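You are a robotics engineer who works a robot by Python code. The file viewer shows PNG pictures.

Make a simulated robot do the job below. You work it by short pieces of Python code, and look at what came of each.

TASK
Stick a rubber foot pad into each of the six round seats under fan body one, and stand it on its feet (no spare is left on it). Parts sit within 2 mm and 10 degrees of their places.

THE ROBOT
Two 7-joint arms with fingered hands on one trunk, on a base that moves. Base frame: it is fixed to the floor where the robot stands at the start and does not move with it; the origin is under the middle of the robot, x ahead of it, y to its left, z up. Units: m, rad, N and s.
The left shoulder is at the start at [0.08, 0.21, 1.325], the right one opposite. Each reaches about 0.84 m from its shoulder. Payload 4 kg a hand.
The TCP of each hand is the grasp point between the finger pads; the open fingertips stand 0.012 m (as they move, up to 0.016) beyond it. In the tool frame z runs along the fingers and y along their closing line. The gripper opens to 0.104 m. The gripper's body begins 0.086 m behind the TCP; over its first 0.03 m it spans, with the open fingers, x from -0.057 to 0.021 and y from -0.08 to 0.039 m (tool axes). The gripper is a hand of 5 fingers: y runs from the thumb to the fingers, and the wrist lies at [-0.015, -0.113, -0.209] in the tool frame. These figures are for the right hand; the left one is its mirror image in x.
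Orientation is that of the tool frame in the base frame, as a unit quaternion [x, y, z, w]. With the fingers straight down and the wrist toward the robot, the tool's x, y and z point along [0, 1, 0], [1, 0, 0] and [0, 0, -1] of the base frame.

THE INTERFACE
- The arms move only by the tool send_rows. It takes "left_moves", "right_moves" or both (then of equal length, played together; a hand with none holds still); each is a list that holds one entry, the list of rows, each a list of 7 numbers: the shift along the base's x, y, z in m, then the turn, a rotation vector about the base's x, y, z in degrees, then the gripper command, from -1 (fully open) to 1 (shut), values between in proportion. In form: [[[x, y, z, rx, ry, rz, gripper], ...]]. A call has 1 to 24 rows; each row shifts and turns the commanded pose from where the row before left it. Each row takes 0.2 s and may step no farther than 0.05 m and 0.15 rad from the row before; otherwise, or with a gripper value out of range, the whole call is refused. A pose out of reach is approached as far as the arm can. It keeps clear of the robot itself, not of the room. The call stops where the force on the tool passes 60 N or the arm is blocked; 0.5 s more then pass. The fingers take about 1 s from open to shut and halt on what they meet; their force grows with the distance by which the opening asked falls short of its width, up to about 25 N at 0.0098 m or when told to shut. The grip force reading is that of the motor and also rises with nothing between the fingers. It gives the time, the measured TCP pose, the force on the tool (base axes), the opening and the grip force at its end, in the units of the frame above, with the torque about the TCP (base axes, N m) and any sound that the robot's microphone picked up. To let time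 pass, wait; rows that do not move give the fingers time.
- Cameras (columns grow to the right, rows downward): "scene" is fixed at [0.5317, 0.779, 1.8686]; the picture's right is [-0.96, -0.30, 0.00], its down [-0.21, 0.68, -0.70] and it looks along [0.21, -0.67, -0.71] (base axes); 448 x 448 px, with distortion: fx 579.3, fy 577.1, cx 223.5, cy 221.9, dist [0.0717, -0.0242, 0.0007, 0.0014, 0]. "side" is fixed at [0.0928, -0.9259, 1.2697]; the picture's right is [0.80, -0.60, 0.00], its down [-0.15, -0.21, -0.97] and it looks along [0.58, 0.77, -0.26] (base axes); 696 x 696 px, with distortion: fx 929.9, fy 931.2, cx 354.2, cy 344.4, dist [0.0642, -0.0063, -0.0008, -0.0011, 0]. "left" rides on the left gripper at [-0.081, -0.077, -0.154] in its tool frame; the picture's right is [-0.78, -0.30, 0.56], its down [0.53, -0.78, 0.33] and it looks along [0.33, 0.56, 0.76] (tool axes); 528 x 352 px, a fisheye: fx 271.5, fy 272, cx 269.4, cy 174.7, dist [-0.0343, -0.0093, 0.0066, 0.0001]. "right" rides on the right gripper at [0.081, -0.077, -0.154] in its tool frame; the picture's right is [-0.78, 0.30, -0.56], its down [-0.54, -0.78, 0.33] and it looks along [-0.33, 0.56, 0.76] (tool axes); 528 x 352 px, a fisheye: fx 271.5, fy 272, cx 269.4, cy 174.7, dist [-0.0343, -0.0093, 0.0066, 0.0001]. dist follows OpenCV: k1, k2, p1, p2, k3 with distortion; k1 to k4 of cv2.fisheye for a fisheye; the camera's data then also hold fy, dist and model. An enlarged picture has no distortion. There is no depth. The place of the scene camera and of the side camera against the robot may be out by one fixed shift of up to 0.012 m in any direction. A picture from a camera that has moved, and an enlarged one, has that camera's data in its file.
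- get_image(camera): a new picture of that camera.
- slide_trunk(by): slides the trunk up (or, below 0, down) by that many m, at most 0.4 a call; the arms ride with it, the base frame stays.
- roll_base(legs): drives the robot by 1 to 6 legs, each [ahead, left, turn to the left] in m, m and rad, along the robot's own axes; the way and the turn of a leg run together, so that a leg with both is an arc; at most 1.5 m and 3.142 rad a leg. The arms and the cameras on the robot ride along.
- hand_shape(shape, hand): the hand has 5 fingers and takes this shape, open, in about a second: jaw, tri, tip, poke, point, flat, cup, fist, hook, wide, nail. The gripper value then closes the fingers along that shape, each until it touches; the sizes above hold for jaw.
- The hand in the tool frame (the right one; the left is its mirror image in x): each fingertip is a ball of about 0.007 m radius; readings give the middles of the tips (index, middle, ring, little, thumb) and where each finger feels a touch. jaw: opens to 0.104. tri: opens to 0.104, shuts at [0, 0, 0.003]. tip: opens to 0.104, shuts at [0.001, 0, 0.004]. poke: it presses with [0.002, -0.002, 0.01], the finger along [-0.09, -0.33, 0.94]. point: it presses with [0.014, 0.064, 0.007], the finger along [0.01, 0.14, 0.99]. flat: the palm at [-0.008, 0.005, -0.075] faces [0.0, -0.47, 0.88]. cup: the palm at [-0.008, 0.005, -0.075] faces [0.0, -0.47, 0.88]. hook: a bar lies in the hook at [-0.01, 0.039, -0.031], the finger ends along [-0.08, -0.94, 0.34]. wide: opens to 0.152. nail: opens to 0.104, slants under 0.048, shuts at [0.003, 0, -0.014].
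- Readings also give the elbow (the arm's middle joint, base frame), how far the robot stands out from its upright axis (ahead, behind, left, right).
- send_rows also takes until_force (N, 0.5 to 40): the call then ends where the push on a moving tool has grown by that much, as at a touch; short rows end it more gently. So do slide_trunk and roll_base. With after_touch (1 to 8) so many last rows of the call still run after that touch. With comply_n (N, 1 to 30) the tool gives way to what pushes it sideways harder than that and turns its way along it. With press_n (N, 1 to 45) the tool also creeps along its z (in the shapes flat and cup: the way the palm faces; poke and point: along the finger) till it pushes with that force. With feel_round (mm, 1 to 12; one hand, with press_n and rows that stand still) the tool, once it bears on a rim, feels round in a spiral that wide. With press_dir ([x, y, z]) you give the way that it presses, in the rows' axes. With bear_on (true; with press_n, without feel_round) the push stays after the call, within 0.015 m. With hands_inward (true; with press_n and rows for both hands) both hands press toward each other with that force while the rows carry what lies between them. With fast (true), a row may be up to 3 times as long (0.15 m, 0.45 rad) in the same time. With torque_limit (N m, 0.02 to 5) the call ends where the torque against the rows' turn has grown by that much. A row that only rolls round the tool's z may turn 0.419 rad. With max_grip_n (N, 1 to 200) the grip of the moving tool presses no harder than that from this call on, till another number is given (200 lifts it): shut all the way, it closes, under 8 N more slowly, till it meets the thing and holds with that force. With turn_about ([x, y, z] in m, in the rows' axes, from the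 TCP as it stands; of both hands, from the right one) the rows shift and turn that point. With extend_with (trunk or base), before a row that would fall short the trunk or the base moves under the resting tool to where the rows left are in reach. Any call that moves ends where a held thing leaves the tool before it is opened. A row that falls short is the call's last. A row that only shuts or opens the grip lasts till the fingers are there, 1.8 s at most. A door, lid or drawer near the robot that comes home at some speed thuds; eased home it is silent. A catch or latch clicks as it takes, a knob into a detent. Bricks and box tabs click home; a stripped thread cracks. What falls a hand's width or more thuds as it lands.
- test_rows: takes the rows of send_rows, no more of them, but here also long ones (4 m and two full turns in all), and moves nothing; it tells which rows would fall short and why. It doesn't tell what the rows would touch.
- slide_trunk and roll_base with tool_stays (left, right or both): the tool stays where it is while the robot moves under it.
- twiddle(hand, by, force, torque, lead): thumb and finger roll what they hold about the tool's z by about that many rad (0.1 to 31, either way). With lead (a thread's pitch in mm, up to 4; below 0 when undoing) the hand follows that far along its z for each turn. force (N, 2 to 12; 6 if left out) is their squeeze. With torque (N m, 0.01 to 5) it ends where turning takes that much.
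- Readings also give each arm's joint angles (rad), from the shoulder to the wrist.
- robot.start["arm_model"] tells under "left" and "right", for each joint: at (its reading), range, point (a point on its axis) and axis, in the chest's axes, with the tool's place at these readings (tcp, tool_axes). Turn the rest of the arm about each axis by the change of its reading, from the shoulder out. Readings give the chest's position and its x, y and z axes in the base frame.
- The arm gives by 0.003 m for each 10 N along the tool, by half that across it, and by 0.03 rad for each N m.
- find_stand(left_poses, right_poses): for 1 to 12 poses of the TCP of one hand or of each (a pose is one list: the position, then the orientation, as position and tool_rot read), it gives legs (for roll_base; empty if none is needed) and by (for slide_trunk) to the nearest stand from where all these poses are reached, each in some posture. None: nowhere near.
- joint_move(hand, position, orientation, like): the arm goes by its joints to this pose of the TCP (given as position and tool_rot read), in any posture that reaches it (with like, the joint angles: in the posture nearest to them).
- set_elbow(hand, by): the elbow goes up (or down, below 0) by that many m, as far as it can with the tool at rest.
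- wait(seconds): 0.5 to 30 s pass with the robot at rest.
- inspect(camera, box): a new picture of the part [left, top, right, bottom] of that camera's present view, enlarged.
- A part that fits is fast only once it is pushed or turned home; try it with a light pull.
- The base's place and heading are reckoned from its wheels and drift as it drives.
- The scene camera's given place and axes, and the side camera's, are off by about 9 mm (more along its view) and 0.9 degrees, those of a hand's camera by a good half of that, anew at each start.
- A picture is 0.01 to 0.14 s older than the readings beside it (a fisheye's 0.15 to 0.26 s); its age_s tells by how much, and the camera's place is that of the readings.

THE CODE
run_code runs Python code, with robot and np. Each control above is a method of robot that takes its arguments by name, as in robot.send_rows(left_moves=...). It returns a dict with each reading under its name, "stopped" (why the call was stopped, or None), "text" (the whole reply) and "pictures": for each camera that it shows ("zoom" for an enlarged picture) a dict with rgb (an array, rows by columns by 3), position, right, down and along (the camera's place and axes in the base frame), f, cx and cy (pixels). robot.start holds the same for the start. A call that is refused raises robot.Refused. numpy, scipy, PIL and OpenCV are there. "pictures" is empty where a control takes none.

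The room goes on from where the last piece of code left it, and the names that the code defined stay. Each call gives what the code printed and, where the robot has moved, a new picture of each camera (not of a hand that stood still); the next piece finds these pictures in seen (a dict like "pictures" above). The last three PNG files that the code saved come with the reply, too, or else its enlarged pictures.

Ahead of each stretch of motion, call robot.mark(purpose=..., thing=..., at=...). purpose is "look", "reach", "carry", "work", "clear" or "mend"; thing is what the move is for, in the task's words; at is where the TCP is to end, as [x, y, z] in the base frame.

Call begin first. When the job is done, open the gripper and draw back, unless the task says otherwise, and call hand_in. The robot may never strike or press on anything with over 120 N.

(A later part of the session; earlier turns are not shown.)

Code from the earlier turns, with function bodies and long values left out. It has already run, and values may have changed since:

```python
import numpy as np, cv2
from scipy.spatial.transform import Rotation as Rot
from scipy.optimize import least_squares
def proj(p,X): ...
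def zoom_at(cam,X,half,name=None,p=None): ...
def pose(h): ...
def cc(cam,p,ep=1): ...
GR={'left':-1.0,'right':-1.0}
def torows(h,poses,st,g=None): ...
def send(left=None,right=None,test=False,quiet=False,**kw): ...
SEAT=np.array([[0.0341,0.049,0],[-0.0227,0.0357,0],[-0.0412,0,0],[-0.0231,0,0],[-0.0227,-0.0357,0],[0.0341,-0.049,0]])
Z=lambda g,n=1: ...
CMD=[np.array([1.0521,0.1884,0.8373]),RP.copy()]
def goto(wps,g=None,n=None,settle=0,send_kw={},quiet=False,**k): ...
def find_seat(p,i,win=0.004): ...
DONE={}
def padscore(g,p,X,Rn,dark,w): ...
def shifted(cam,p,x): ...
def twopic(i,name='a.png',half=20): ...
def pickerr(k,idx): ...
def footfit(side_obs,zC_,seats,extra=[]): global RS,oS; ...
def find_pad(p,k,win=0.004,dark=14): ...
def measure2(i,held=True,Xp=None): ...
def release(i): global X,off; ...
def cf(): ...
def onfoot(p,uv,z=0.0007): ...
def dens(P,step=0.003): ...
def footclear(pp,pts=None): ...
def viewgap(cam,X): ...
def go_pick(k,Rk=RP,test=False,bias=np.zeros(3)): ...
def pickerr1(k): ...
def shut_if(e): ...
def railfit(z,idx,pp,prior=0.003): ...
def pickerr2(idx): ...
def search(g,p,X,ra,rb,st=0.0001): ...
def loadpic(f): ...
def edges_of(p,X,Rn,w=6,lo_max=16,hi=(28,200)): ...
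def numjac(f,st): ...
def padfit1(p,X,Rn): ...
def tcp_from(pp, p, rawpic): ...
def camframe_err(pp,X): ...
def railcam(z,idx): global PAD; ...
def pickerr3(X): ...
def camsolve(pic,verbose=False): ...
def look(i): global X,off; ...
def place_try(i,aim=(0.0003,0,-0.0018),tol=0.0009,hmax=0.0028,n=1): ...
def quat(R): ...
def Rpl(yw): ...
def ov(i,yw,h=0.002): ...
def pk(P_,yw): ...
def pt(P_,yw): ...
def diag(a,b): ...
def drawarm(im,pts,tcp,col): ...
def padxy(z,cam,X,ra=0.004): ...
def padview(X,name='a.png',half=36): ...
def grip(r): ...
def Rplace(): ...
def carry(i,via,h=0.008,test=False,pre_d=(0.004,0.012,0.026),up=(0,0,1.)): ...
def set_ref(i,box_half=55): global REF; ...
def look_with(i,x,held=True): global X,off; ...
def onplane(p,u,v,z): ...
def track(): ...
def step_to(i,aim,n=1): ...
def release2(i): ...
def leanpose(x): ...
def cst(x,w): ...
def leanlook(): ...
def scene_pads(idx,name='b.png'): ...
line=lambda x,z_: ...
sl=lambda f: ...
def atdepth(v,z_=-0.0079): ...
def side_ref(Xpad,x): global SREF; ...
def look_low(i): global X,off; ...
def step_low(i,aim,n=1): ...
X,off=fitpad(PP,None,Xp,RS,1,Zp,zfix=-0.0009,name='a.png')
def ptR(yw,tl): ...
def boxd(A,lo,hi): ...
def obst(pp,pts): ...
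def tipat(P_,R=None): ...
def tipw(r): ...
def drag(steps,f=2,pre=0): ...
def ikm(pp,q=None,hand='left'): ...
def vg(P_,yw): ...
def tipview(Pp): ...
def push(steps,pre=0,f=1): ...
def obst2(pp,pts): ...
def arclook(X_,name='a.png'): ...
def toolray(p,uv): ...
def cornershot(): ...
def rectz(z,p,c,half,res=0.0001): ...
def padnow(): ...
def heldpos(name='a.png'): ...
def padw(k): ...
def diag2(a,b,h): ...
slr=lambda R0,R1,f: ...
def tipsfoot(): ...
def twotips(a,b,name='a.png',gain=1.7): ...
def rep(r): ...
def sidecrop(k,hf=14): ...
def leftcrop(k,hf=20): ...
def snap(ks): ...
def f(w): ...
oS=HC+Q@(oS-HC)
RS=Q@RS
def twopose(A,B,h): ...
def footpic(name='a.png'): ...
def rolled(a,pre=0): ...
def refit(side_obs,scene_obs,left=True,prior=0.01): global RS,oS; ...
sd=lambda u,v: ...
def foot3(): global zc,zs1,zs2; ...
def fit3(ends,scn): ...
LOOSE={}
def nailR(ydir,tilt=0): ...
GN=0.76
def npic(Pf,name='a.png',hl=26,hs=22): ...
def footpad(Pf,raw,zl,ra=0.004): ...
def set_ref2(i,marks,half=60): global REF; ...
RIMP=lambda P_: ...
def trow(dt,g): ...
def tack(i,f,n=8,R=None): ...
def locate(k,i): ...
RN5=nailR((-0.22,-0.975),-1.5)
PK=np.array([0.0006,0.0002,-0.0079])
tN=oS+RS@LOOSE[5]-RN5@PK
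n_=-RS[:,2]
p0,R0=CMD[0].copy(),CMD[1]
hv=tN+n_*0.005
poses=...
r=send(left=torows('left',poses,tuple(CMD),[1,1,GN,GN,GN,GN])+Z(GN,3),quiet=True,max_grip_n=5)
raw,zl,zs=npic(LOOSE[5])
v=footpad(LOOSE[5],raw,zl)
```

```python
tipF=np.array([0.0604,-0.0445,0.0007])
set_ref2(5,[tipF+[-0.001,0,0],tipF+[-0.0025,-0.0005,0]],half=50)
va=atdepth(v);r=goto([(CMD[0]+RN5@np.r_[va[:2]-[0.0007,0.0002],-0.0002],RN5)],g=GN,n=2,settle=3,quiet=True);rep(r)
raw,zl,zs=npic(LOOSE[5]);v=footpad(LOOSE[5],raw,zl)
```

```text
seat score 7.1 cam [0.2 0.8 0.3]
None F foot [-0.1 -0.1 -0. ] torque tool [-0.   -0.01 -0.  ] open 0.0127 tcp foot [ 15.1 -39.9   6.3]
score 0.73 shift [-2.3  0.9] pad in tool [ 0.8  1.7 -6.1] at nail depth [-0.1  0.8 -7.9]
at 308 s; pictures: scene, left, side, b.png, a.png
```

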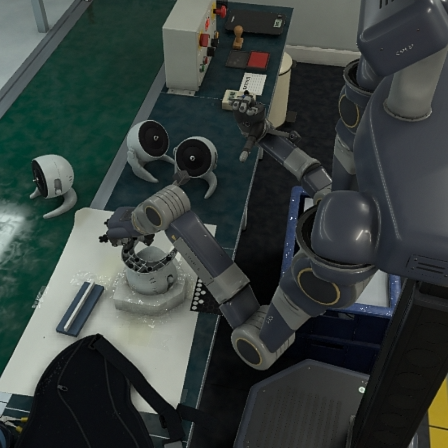

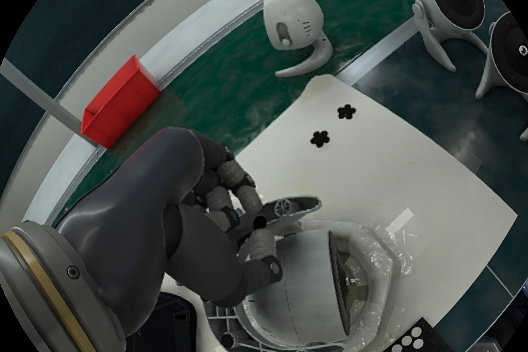

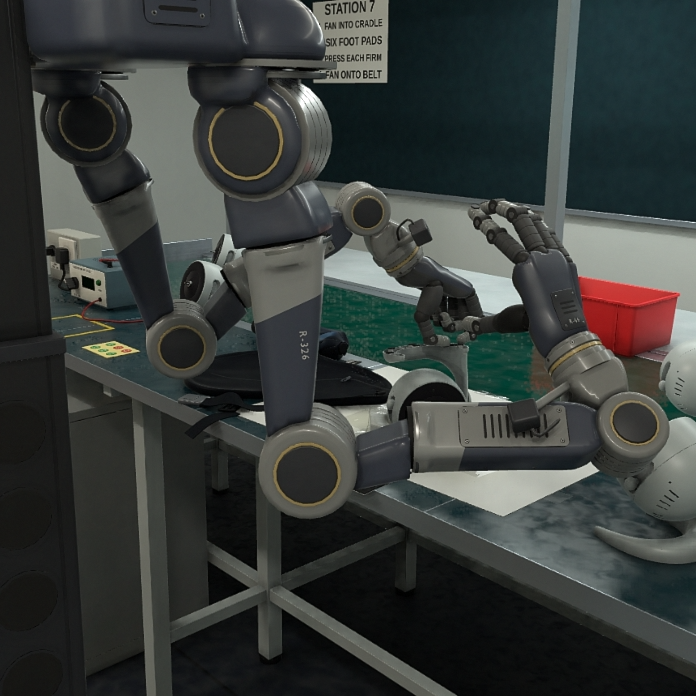

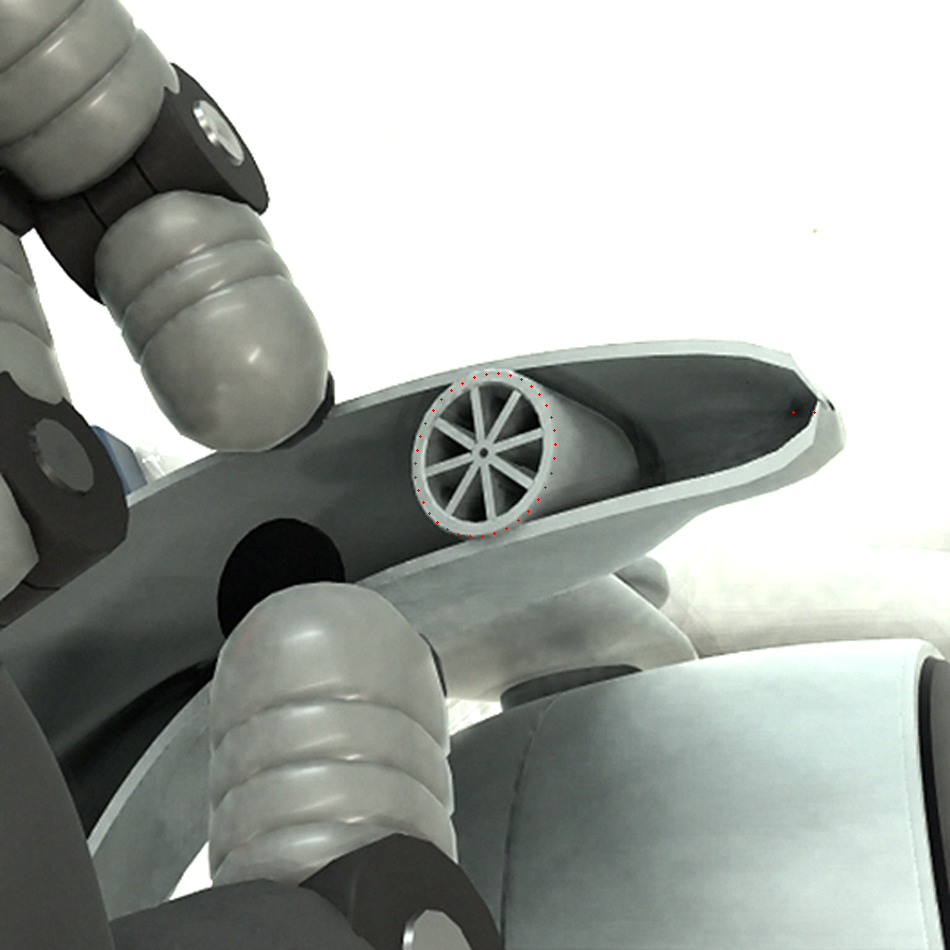

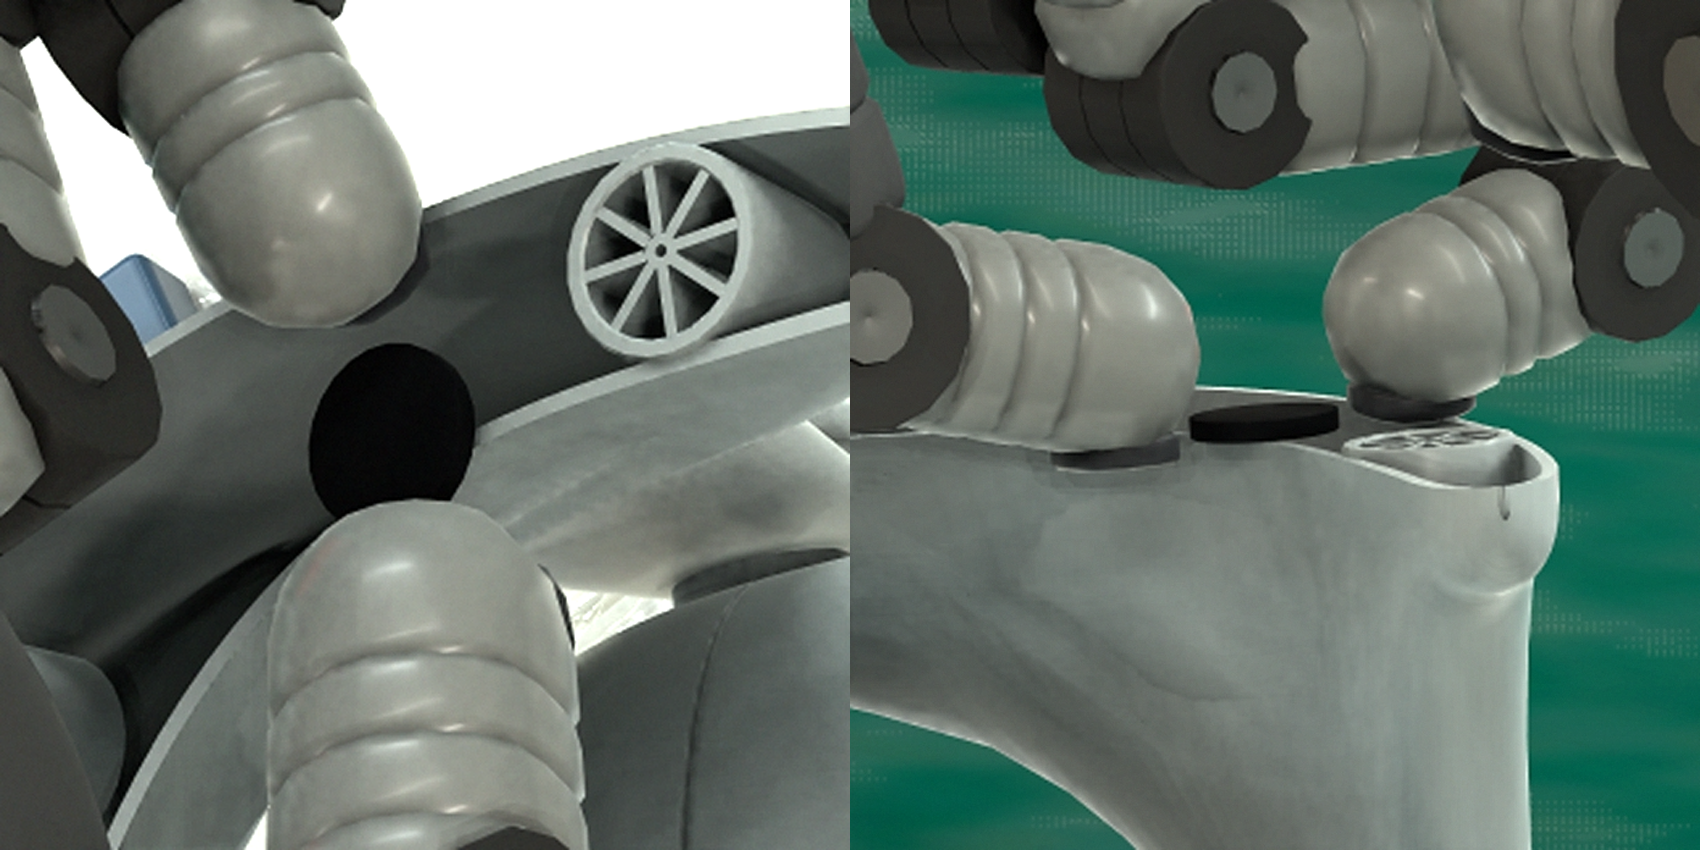

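```python
r=send(left=trow((-0.0004,0.0005,0),GN)+Z(GN,1)+Z(0.91,3),max_grip_n=5,press_n=1,quiet=True);rep(r);grip(r)
raw,zl,zs=npic(LOOSE[5]);h1=heldpos(None)
```

```text
stopped in row 5 (left hand): the held thing left the tool; the commanded pose is now the measured one F foot [ 0.  -0.1 -0.3] torque tool [-0.02  0.01 -0.03] open 0.0048 tcp foot [ 15.1 -41.6   6.8]
  touch foot [ 18.3 -46.1  -1.3]
  touch foot [ 16.2 -37.6  -0.9]
stopped in row 5 (left hand): the held thing left the tool; the commanded pose is now the measured one 0.0048 0.0 [[-0.0042, 0.0039, -0.008], None, None, None, [-0.0002, -0.004, -0.0078]] [0.1, -0.4, 3.0] [-0.0043, 0.0094, -0.0138] [-0.0024, -0.0094, -0.0146] [0.9561 0.0039 0.9177]
held pad score 0.06 tool xy mm [-7.84  3.2 ]
at 311 s; pictures: scene, left, side, a.png
```

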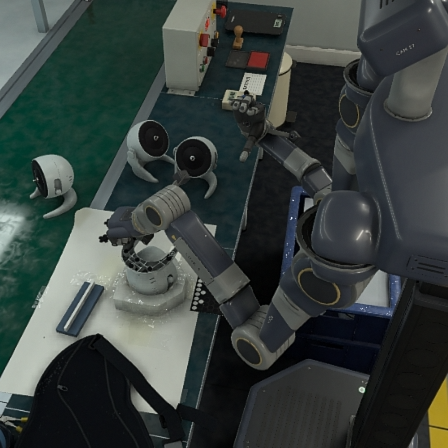

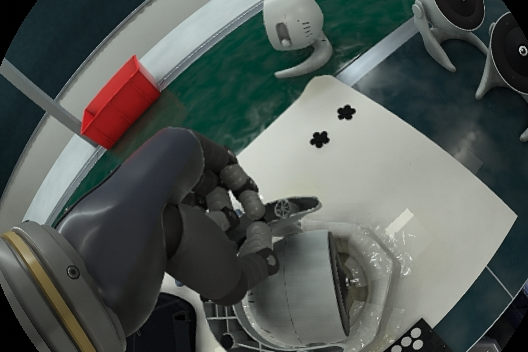

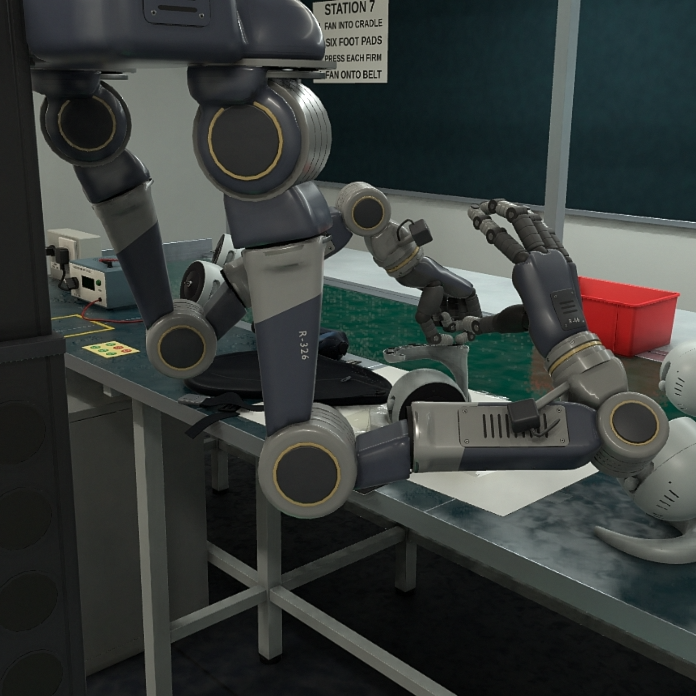

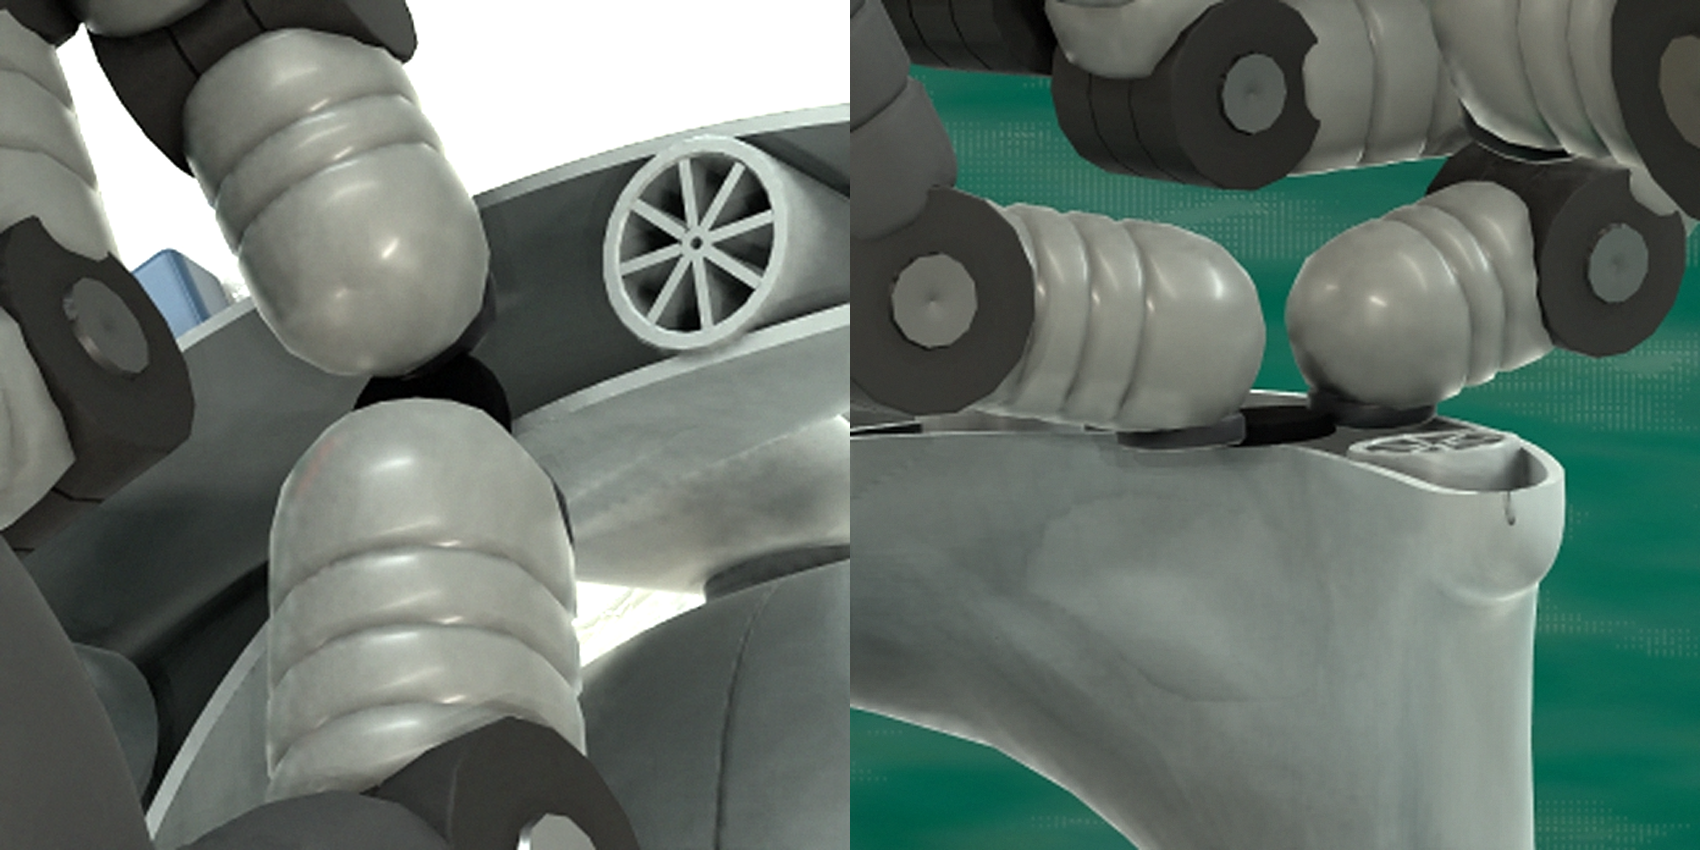

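```python
CMD[0],CMD[1]=pose('left')[0],RN5;n_=-RS[:,2];R5=nailR((-0.22,-0.975),0.5)
robot.mark(purpose='mend',thing='rubber foot pad (slid off seat 5)',at=[float(a) for a in CMD[0]])
p0=CMD[0].copy();poses=[(p0+n_*0.002,RN5),(p0+n_*0.004,RN5),(p0+n_*0.004,R5),(p0+n_*0.003,R5)]
r=send(left=torows('left',poses,tuple(CMD),[0.91,0.91,GN,GN])+Z(GN,3),quiet=True);CMD[0],CMD[1]=poses[-1];rep(r)
raw,zl,zs=npic(LOOSE[5]);v=footpad(LOOSE[5],raw,zl)
```

```text
None F foot [-0.1 -0.2 -0.2] torque tool [-0.03  0.02 -0.03] open 0.0132 tcp foot [ 14.9 -42.1   2.4]
score 0.55 shift [0.  2.1] pad in tool [ 1.2  0.4 -4. ] at nail depth [-0.9 -1.6 -7.9]
at 312 s; pictures: scene, left, side, a.png
```

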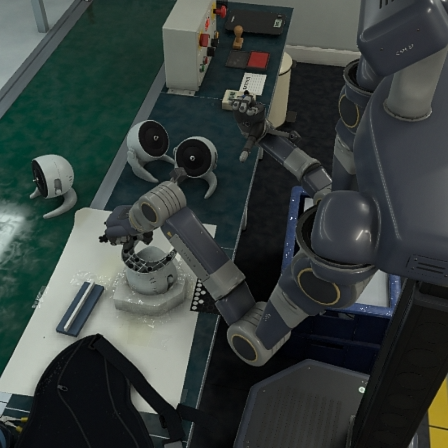

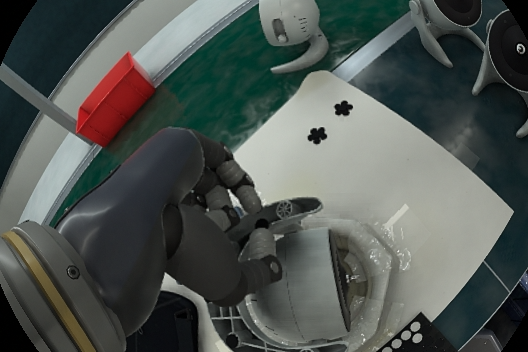

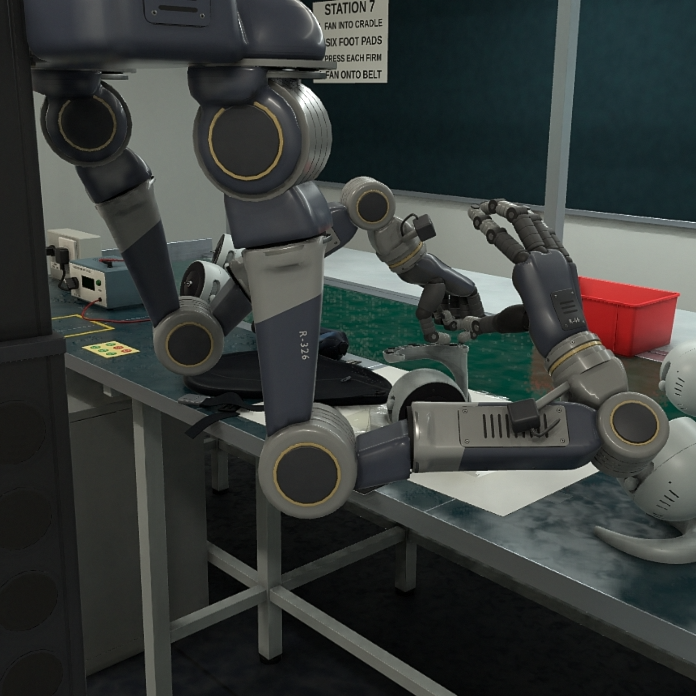

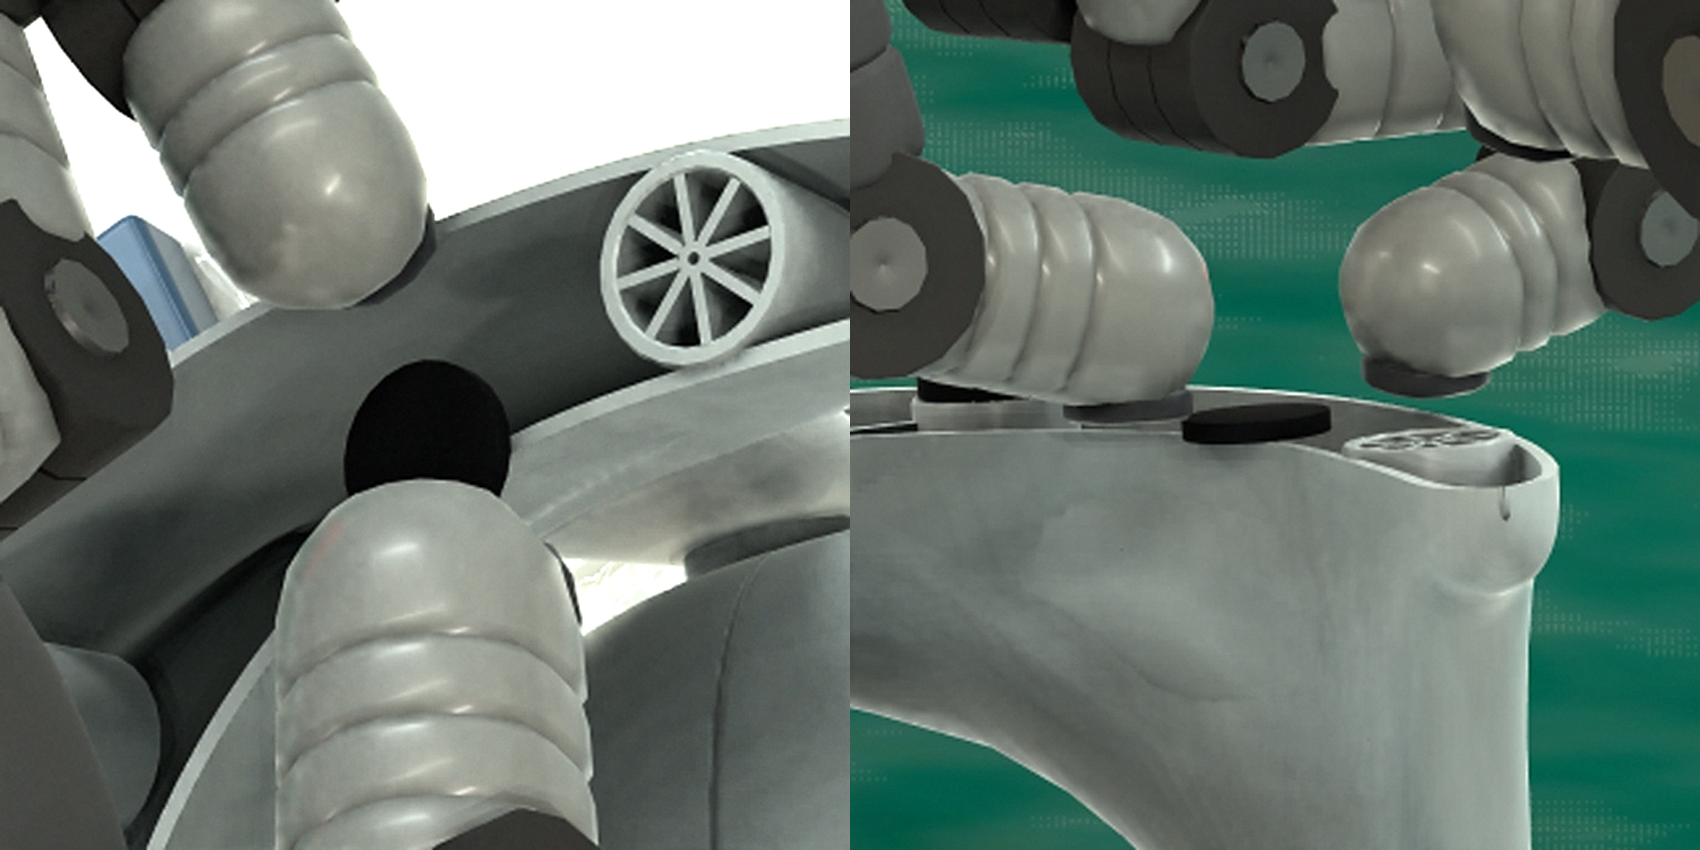

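```python
r=send(left=trow((0,-0.0009,0.0012),GN)+Z(GN,6),press_n=2.5,bear_on=True,quiet=True);rep(r)
raw,zl,zs=npic(LOOSE[5]);v=footpad(LOOSE[5],raw,zl)
```

```text
None F foot [ 0.  -0.4 -2.1] torque tool [-0.01 -0.01 -0.05] open 0.0133 tcp foot [ 14.7 -39.7   7.5]
  touch foot [ 18.4 -52.8   0.7]
score 0.61 shift [-1.6  0.9] pad in tool [ 1.6  1.1 -6.5] at nail depth [ 0.8  0.4 -7.9]
at 314 s; pictures: scene, left, side, a.png
```

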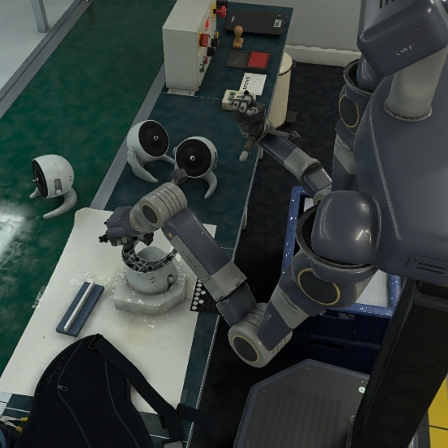

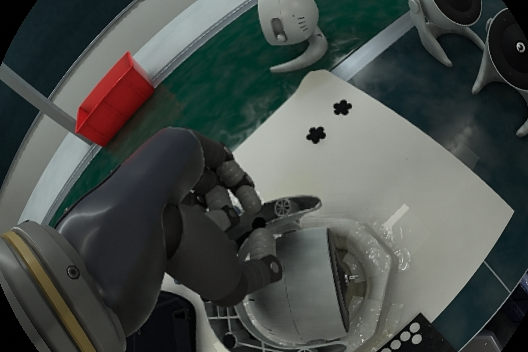

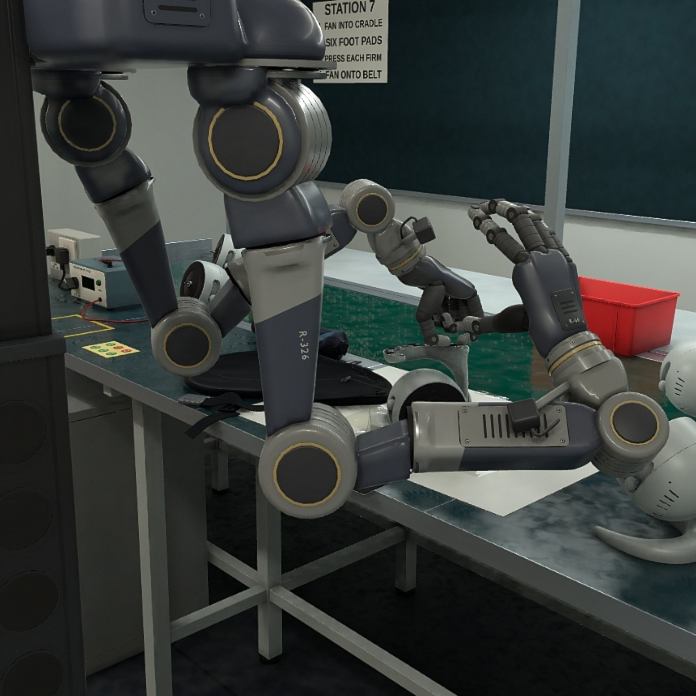

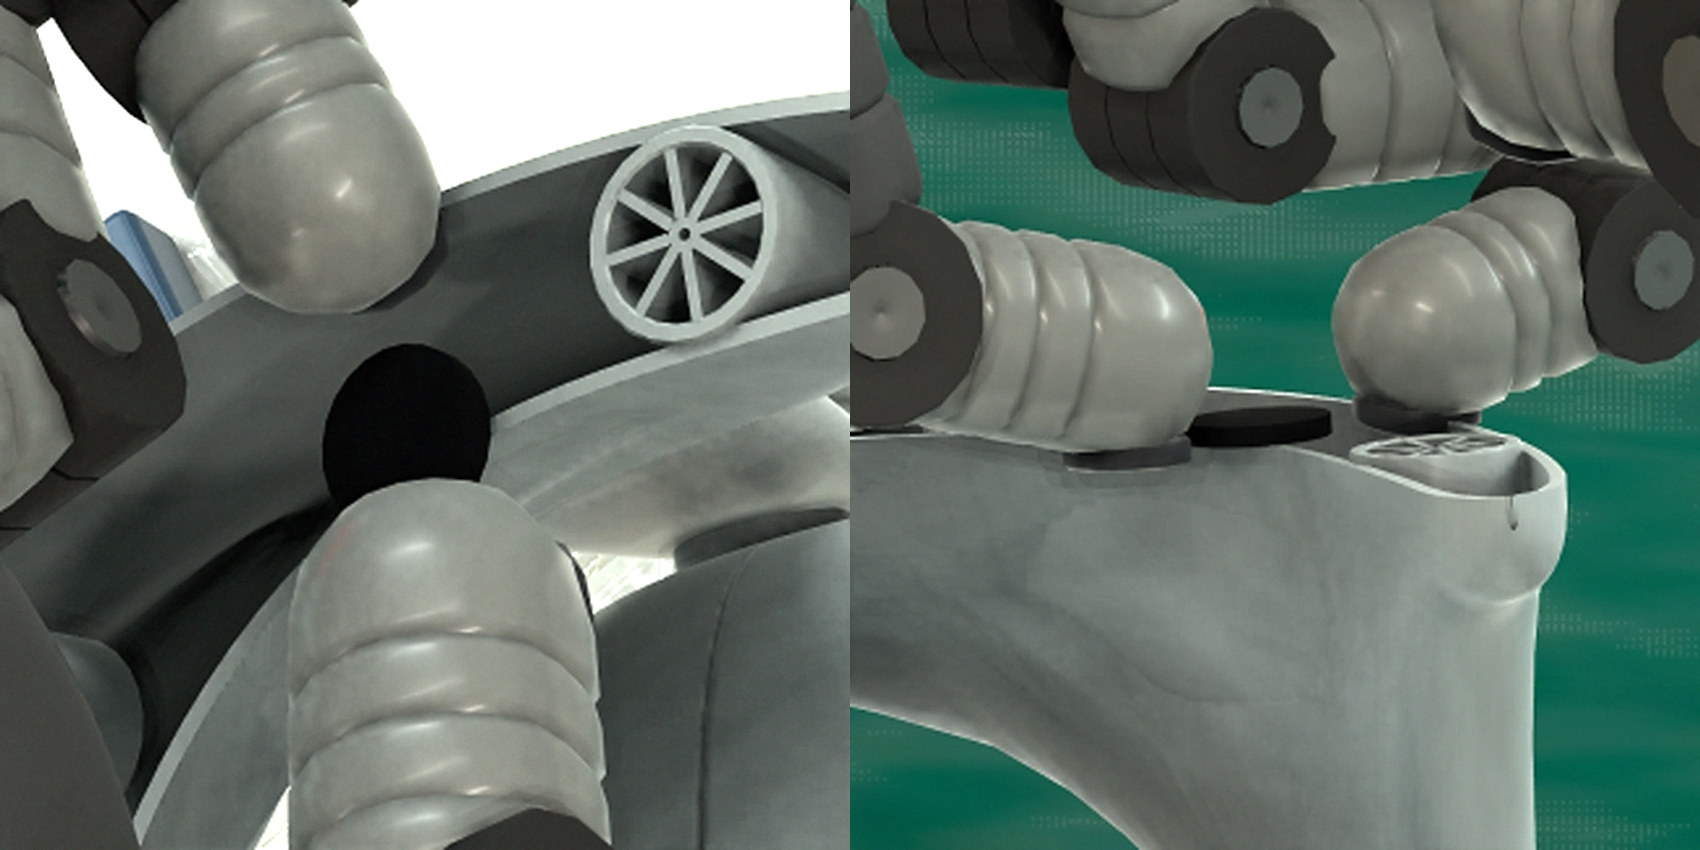

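```python
R6=nailR((-0.22,-0.975),-1.0);rv=np.degrees(Rot.from_matrix(R6@R5.T).as_rotvec());d=R5@np.array([0.0003,0,0.0003])
r=send(left=[[*map(float,d),*map(float,rv),GN]]+Z(GN,3),press_n=2.5,bear_on=True,quiet=True);CMD[1]=R6;rep(r)
raw,zl,zs=npic(LOOSE[5]);v=footpad(LOOSE[5],raw,zl)
```

```text
None F foot [ 0.4 -0.4 -2.7] torque tool [-0.04 -0.02 -0.01] open 0.0133 tcp foot [ 14.6 -39.7   8. ]
  touch foot [ 18.3 -51.7   1.3]
score 0.65 shift [-0.5  2.6] pad in tool [ 1.1  0.7 -7.8] at nail depth [ 1.   0.6 -7.9]
at 315 s; pictures: scene, side, a.png
```

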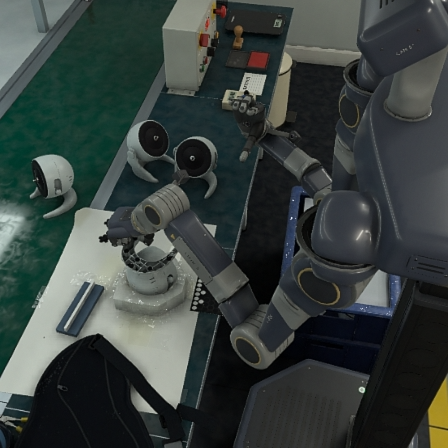

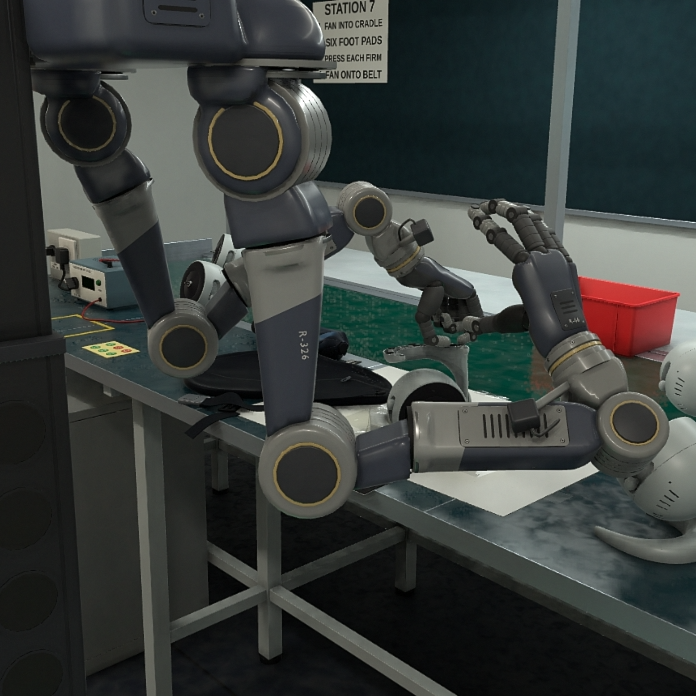

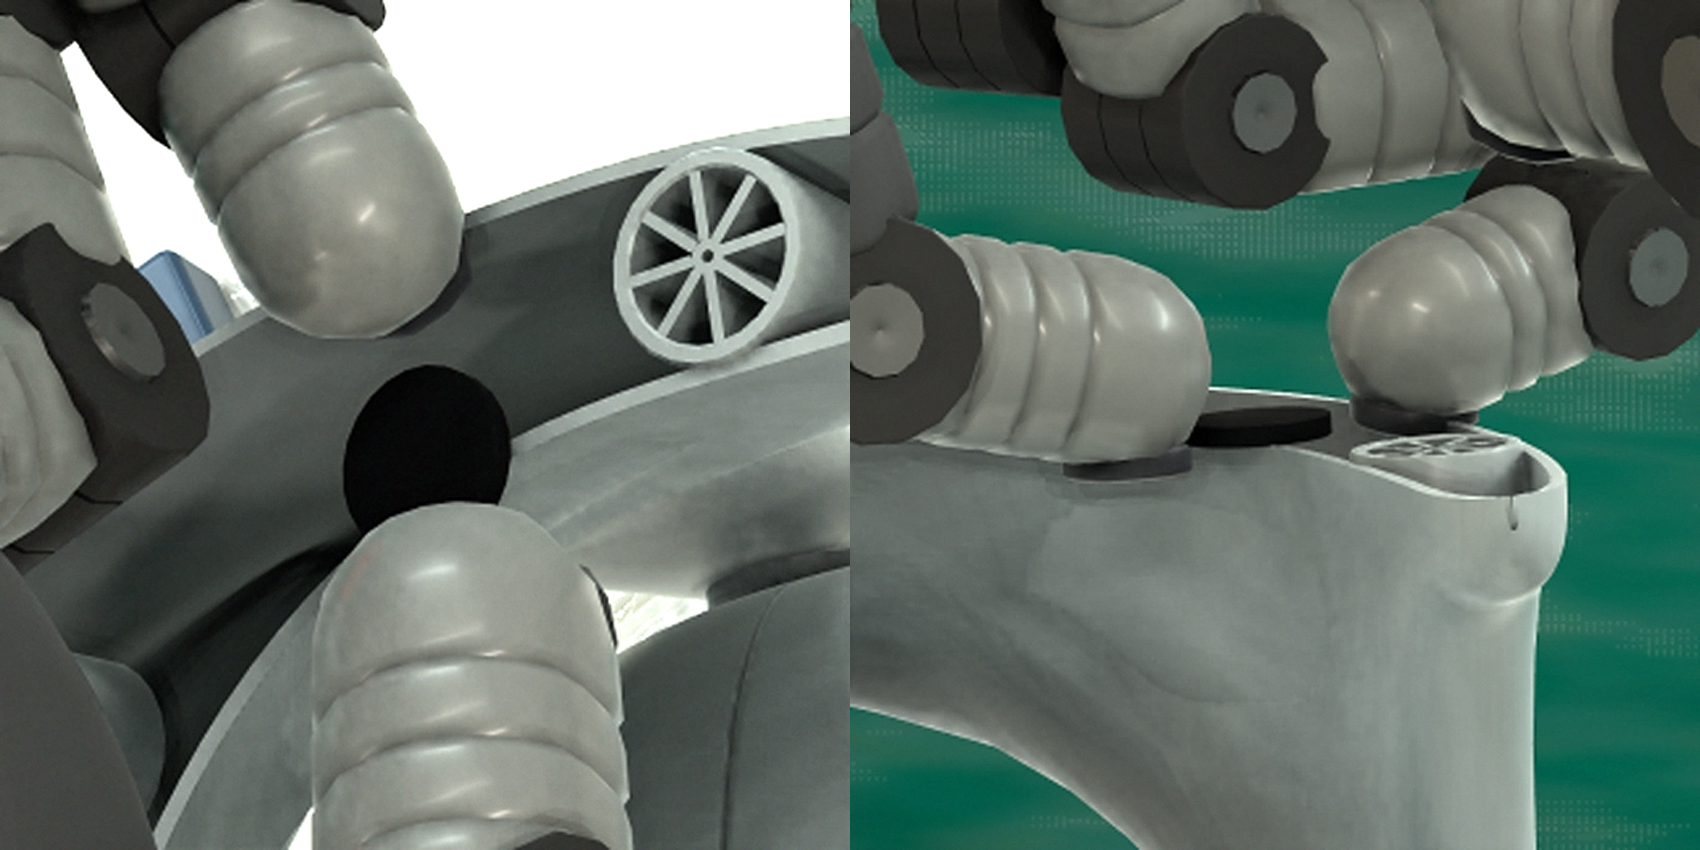

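```python
r=send(left=Z(0.91,3),max_grip_n=5,press_n=2.5,quiet=True);rep(r);grip(r)
raw,zl,zs=npic(LOOSE[5]);h1=heldpos(None)
```

```text
None F foot [-0.1 -0.6 -2.5] torque tool [-0.04 -0.    0.01] open 0.009 tcp foot [ 14.2 -39.9   8. ]
  touch foot [ 13.3 -46.9  -0.4]
  touch foot [ 15.1 -35.   -1.5]
None 0.009 4.9 [[-0.0006, 0.0071, -0.0083], None, None, None, [0.0002, -0.0049, -0.0095]] [0.9, 0.3, 2.0] [-0.003, 0.0107, -0.0149] [-0.0024, -0.0112, -0.016] [0.9548 0.0051 0.9163]
held pad score 0.35 tool xy mm [0.28 0.68]
at 317 s; pictures: scene, left, side, a.png
```

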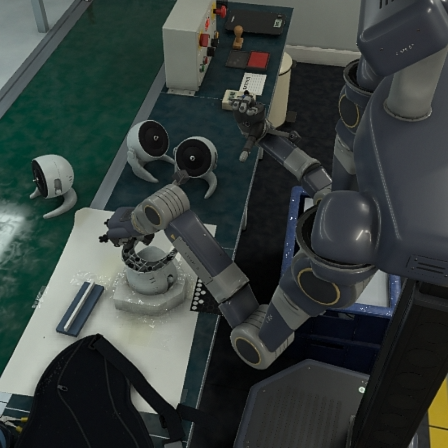

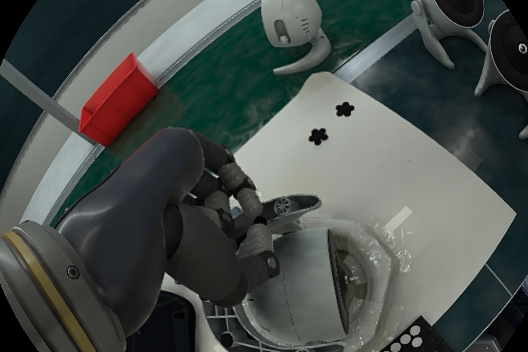

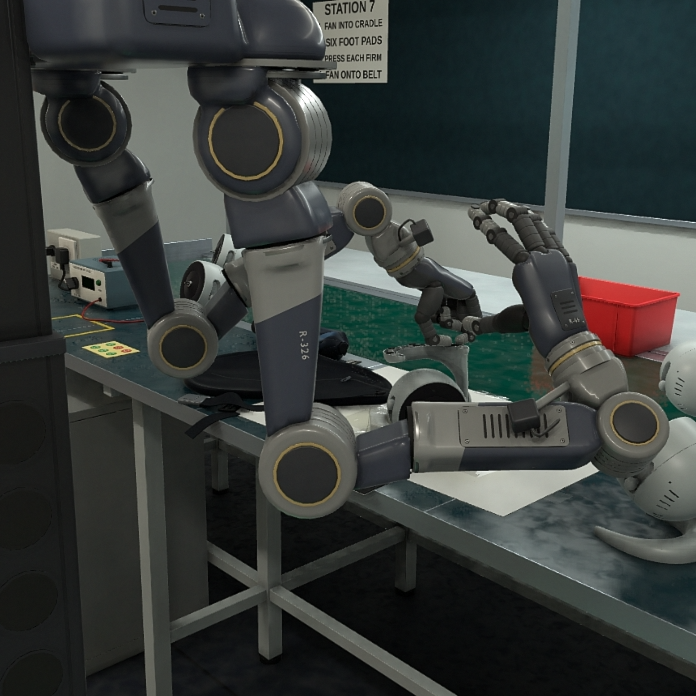

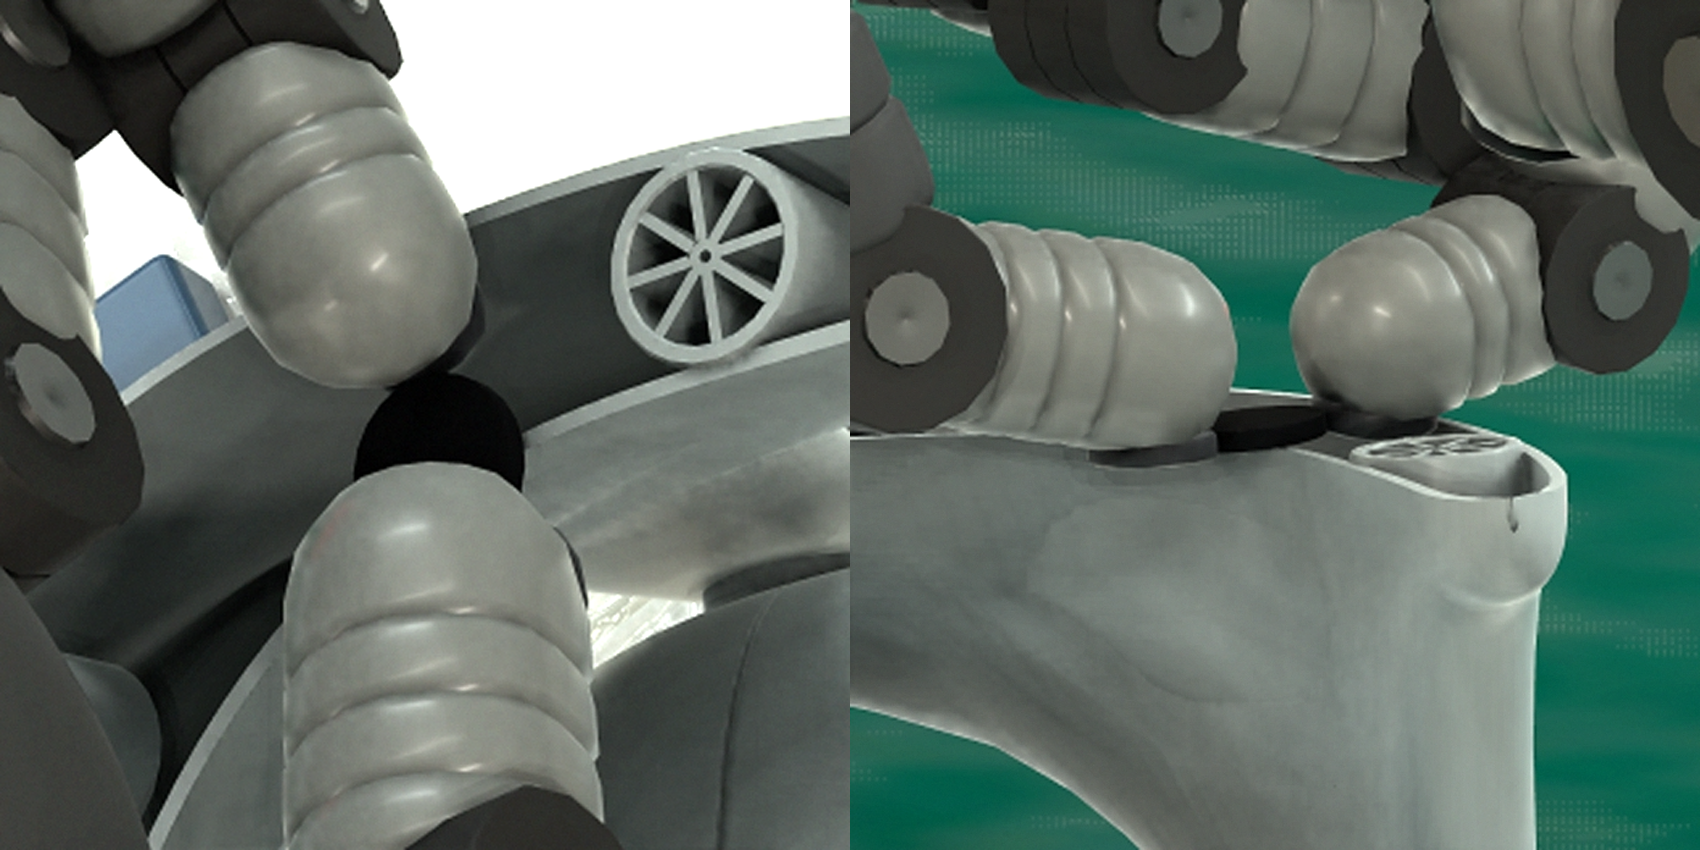

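```python
PADT=np.array([-0.0002,0.0002,-0.0087]);CMD[0]=pose('left')[0];n_=-RS[:,2]
x=track();SAMP=[];look_with(5,x)
d=np.array([0.0002,0,-0.0062])-off;p0=CMD[0].copy()
robot.mark(purpose='carry',thing='rubber foot pad',at=[float(a) for a in p0+RS@(np.array([0,0,-0.002])-off)])
poses=[(p0+n_*0.0015,R6),(p0+n_*0.0035,R6),(p0+n_*0.0062,R6),(p0+RS@np.array([d[0]*0.5,d[1]*0.5,d[2]-0.0005]),R6),(p0+RS@d,R6)]
r=send(left=Z(1,1)+torows('left',poses,tuple(CMD),1)+Z(1,3),quiet=True,max_grip_n=5);CMD[0],CMD[1]=poses[-1];grip(r)
SAMP=[];x=track();look_with(5,x)
```

```text
mark 0.99 [1.32 1.8 ]; mark 0.99 [1.32 1.8 ]; cam [1.2 0.3 0.6] [-0.1 -0.   0.1 -0. ]
pad rel. seat 5 mm (foot axes) [-19.36   6.83  -0.23] tilt 3.7 score 1.02
None 0.0086 5.5 [[-0.0001, 0.0048, -0.009], None, None, None, [0.0, -0.0058, -0.0082]] [-0.6, 0.2, 0.8] [-0.0035, 0.0112, -0.0141] [-0.0024, -0.0112, -0.016] [ 0.9542 -0.0169  0.9237]
mark 0.98 [-0.36  1.56]; mark 0.98 [-0.48  1.56]; cam [ 0.8 -0.6  0.1] [-1.   0.3  1.  -0.3]
pad rel. seat 5 mm (foot axes) [ 2.59 -0.39 -4.2 ] tilt 4.6 score 1.07
at 319 s; pictures: scene, left, side, a.png
```

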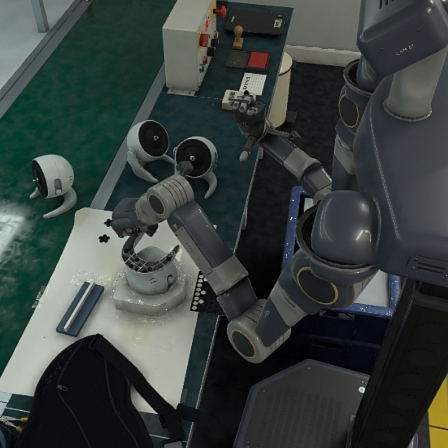

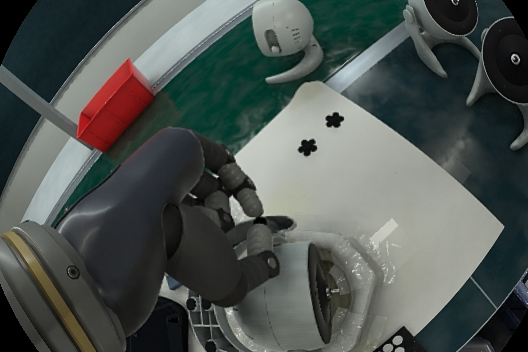

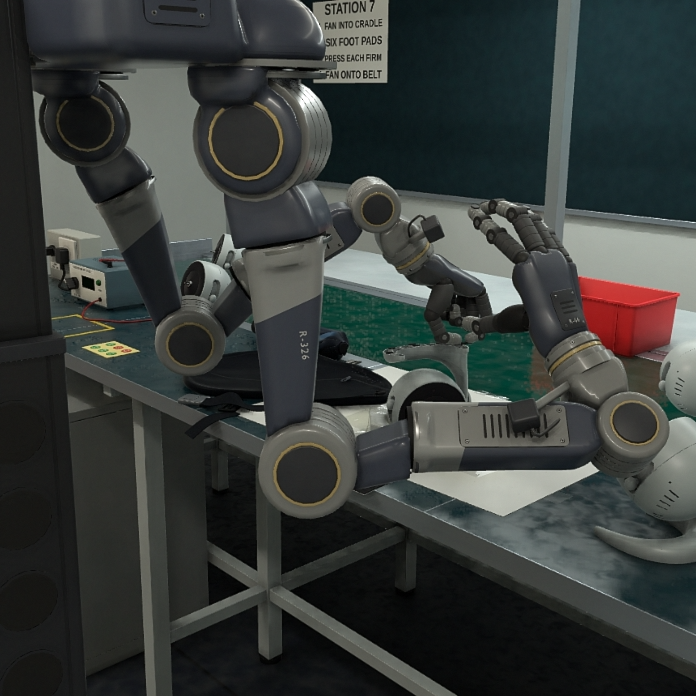

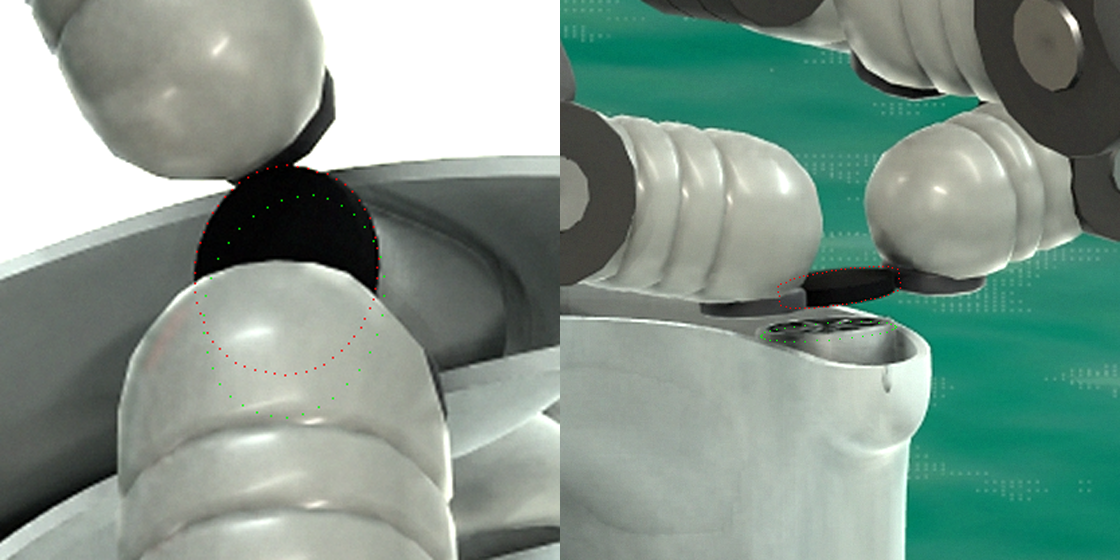

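```python
land=step_to(5,(0.0003,0,-0.0026),n=2)
```

```text
step mm [-2.3  0.4  1.6]
F [0.23, 0.03, -0.05] 0.0086 4.5
mark 0.99 [0.48 2.28]; mark 0.99 [0.48 2.28]; cam [ 1.3 -0.4  0.6] [-0.1 -0.1  0.1  0. ]
pad rel. seat 5 mm (foot axes) [-0.2  -0.16 -2.41] tilt 5.0 score 0.9
would land [-0.7 -0.1]
at 320 s; pictures: scene, side, a.png
```

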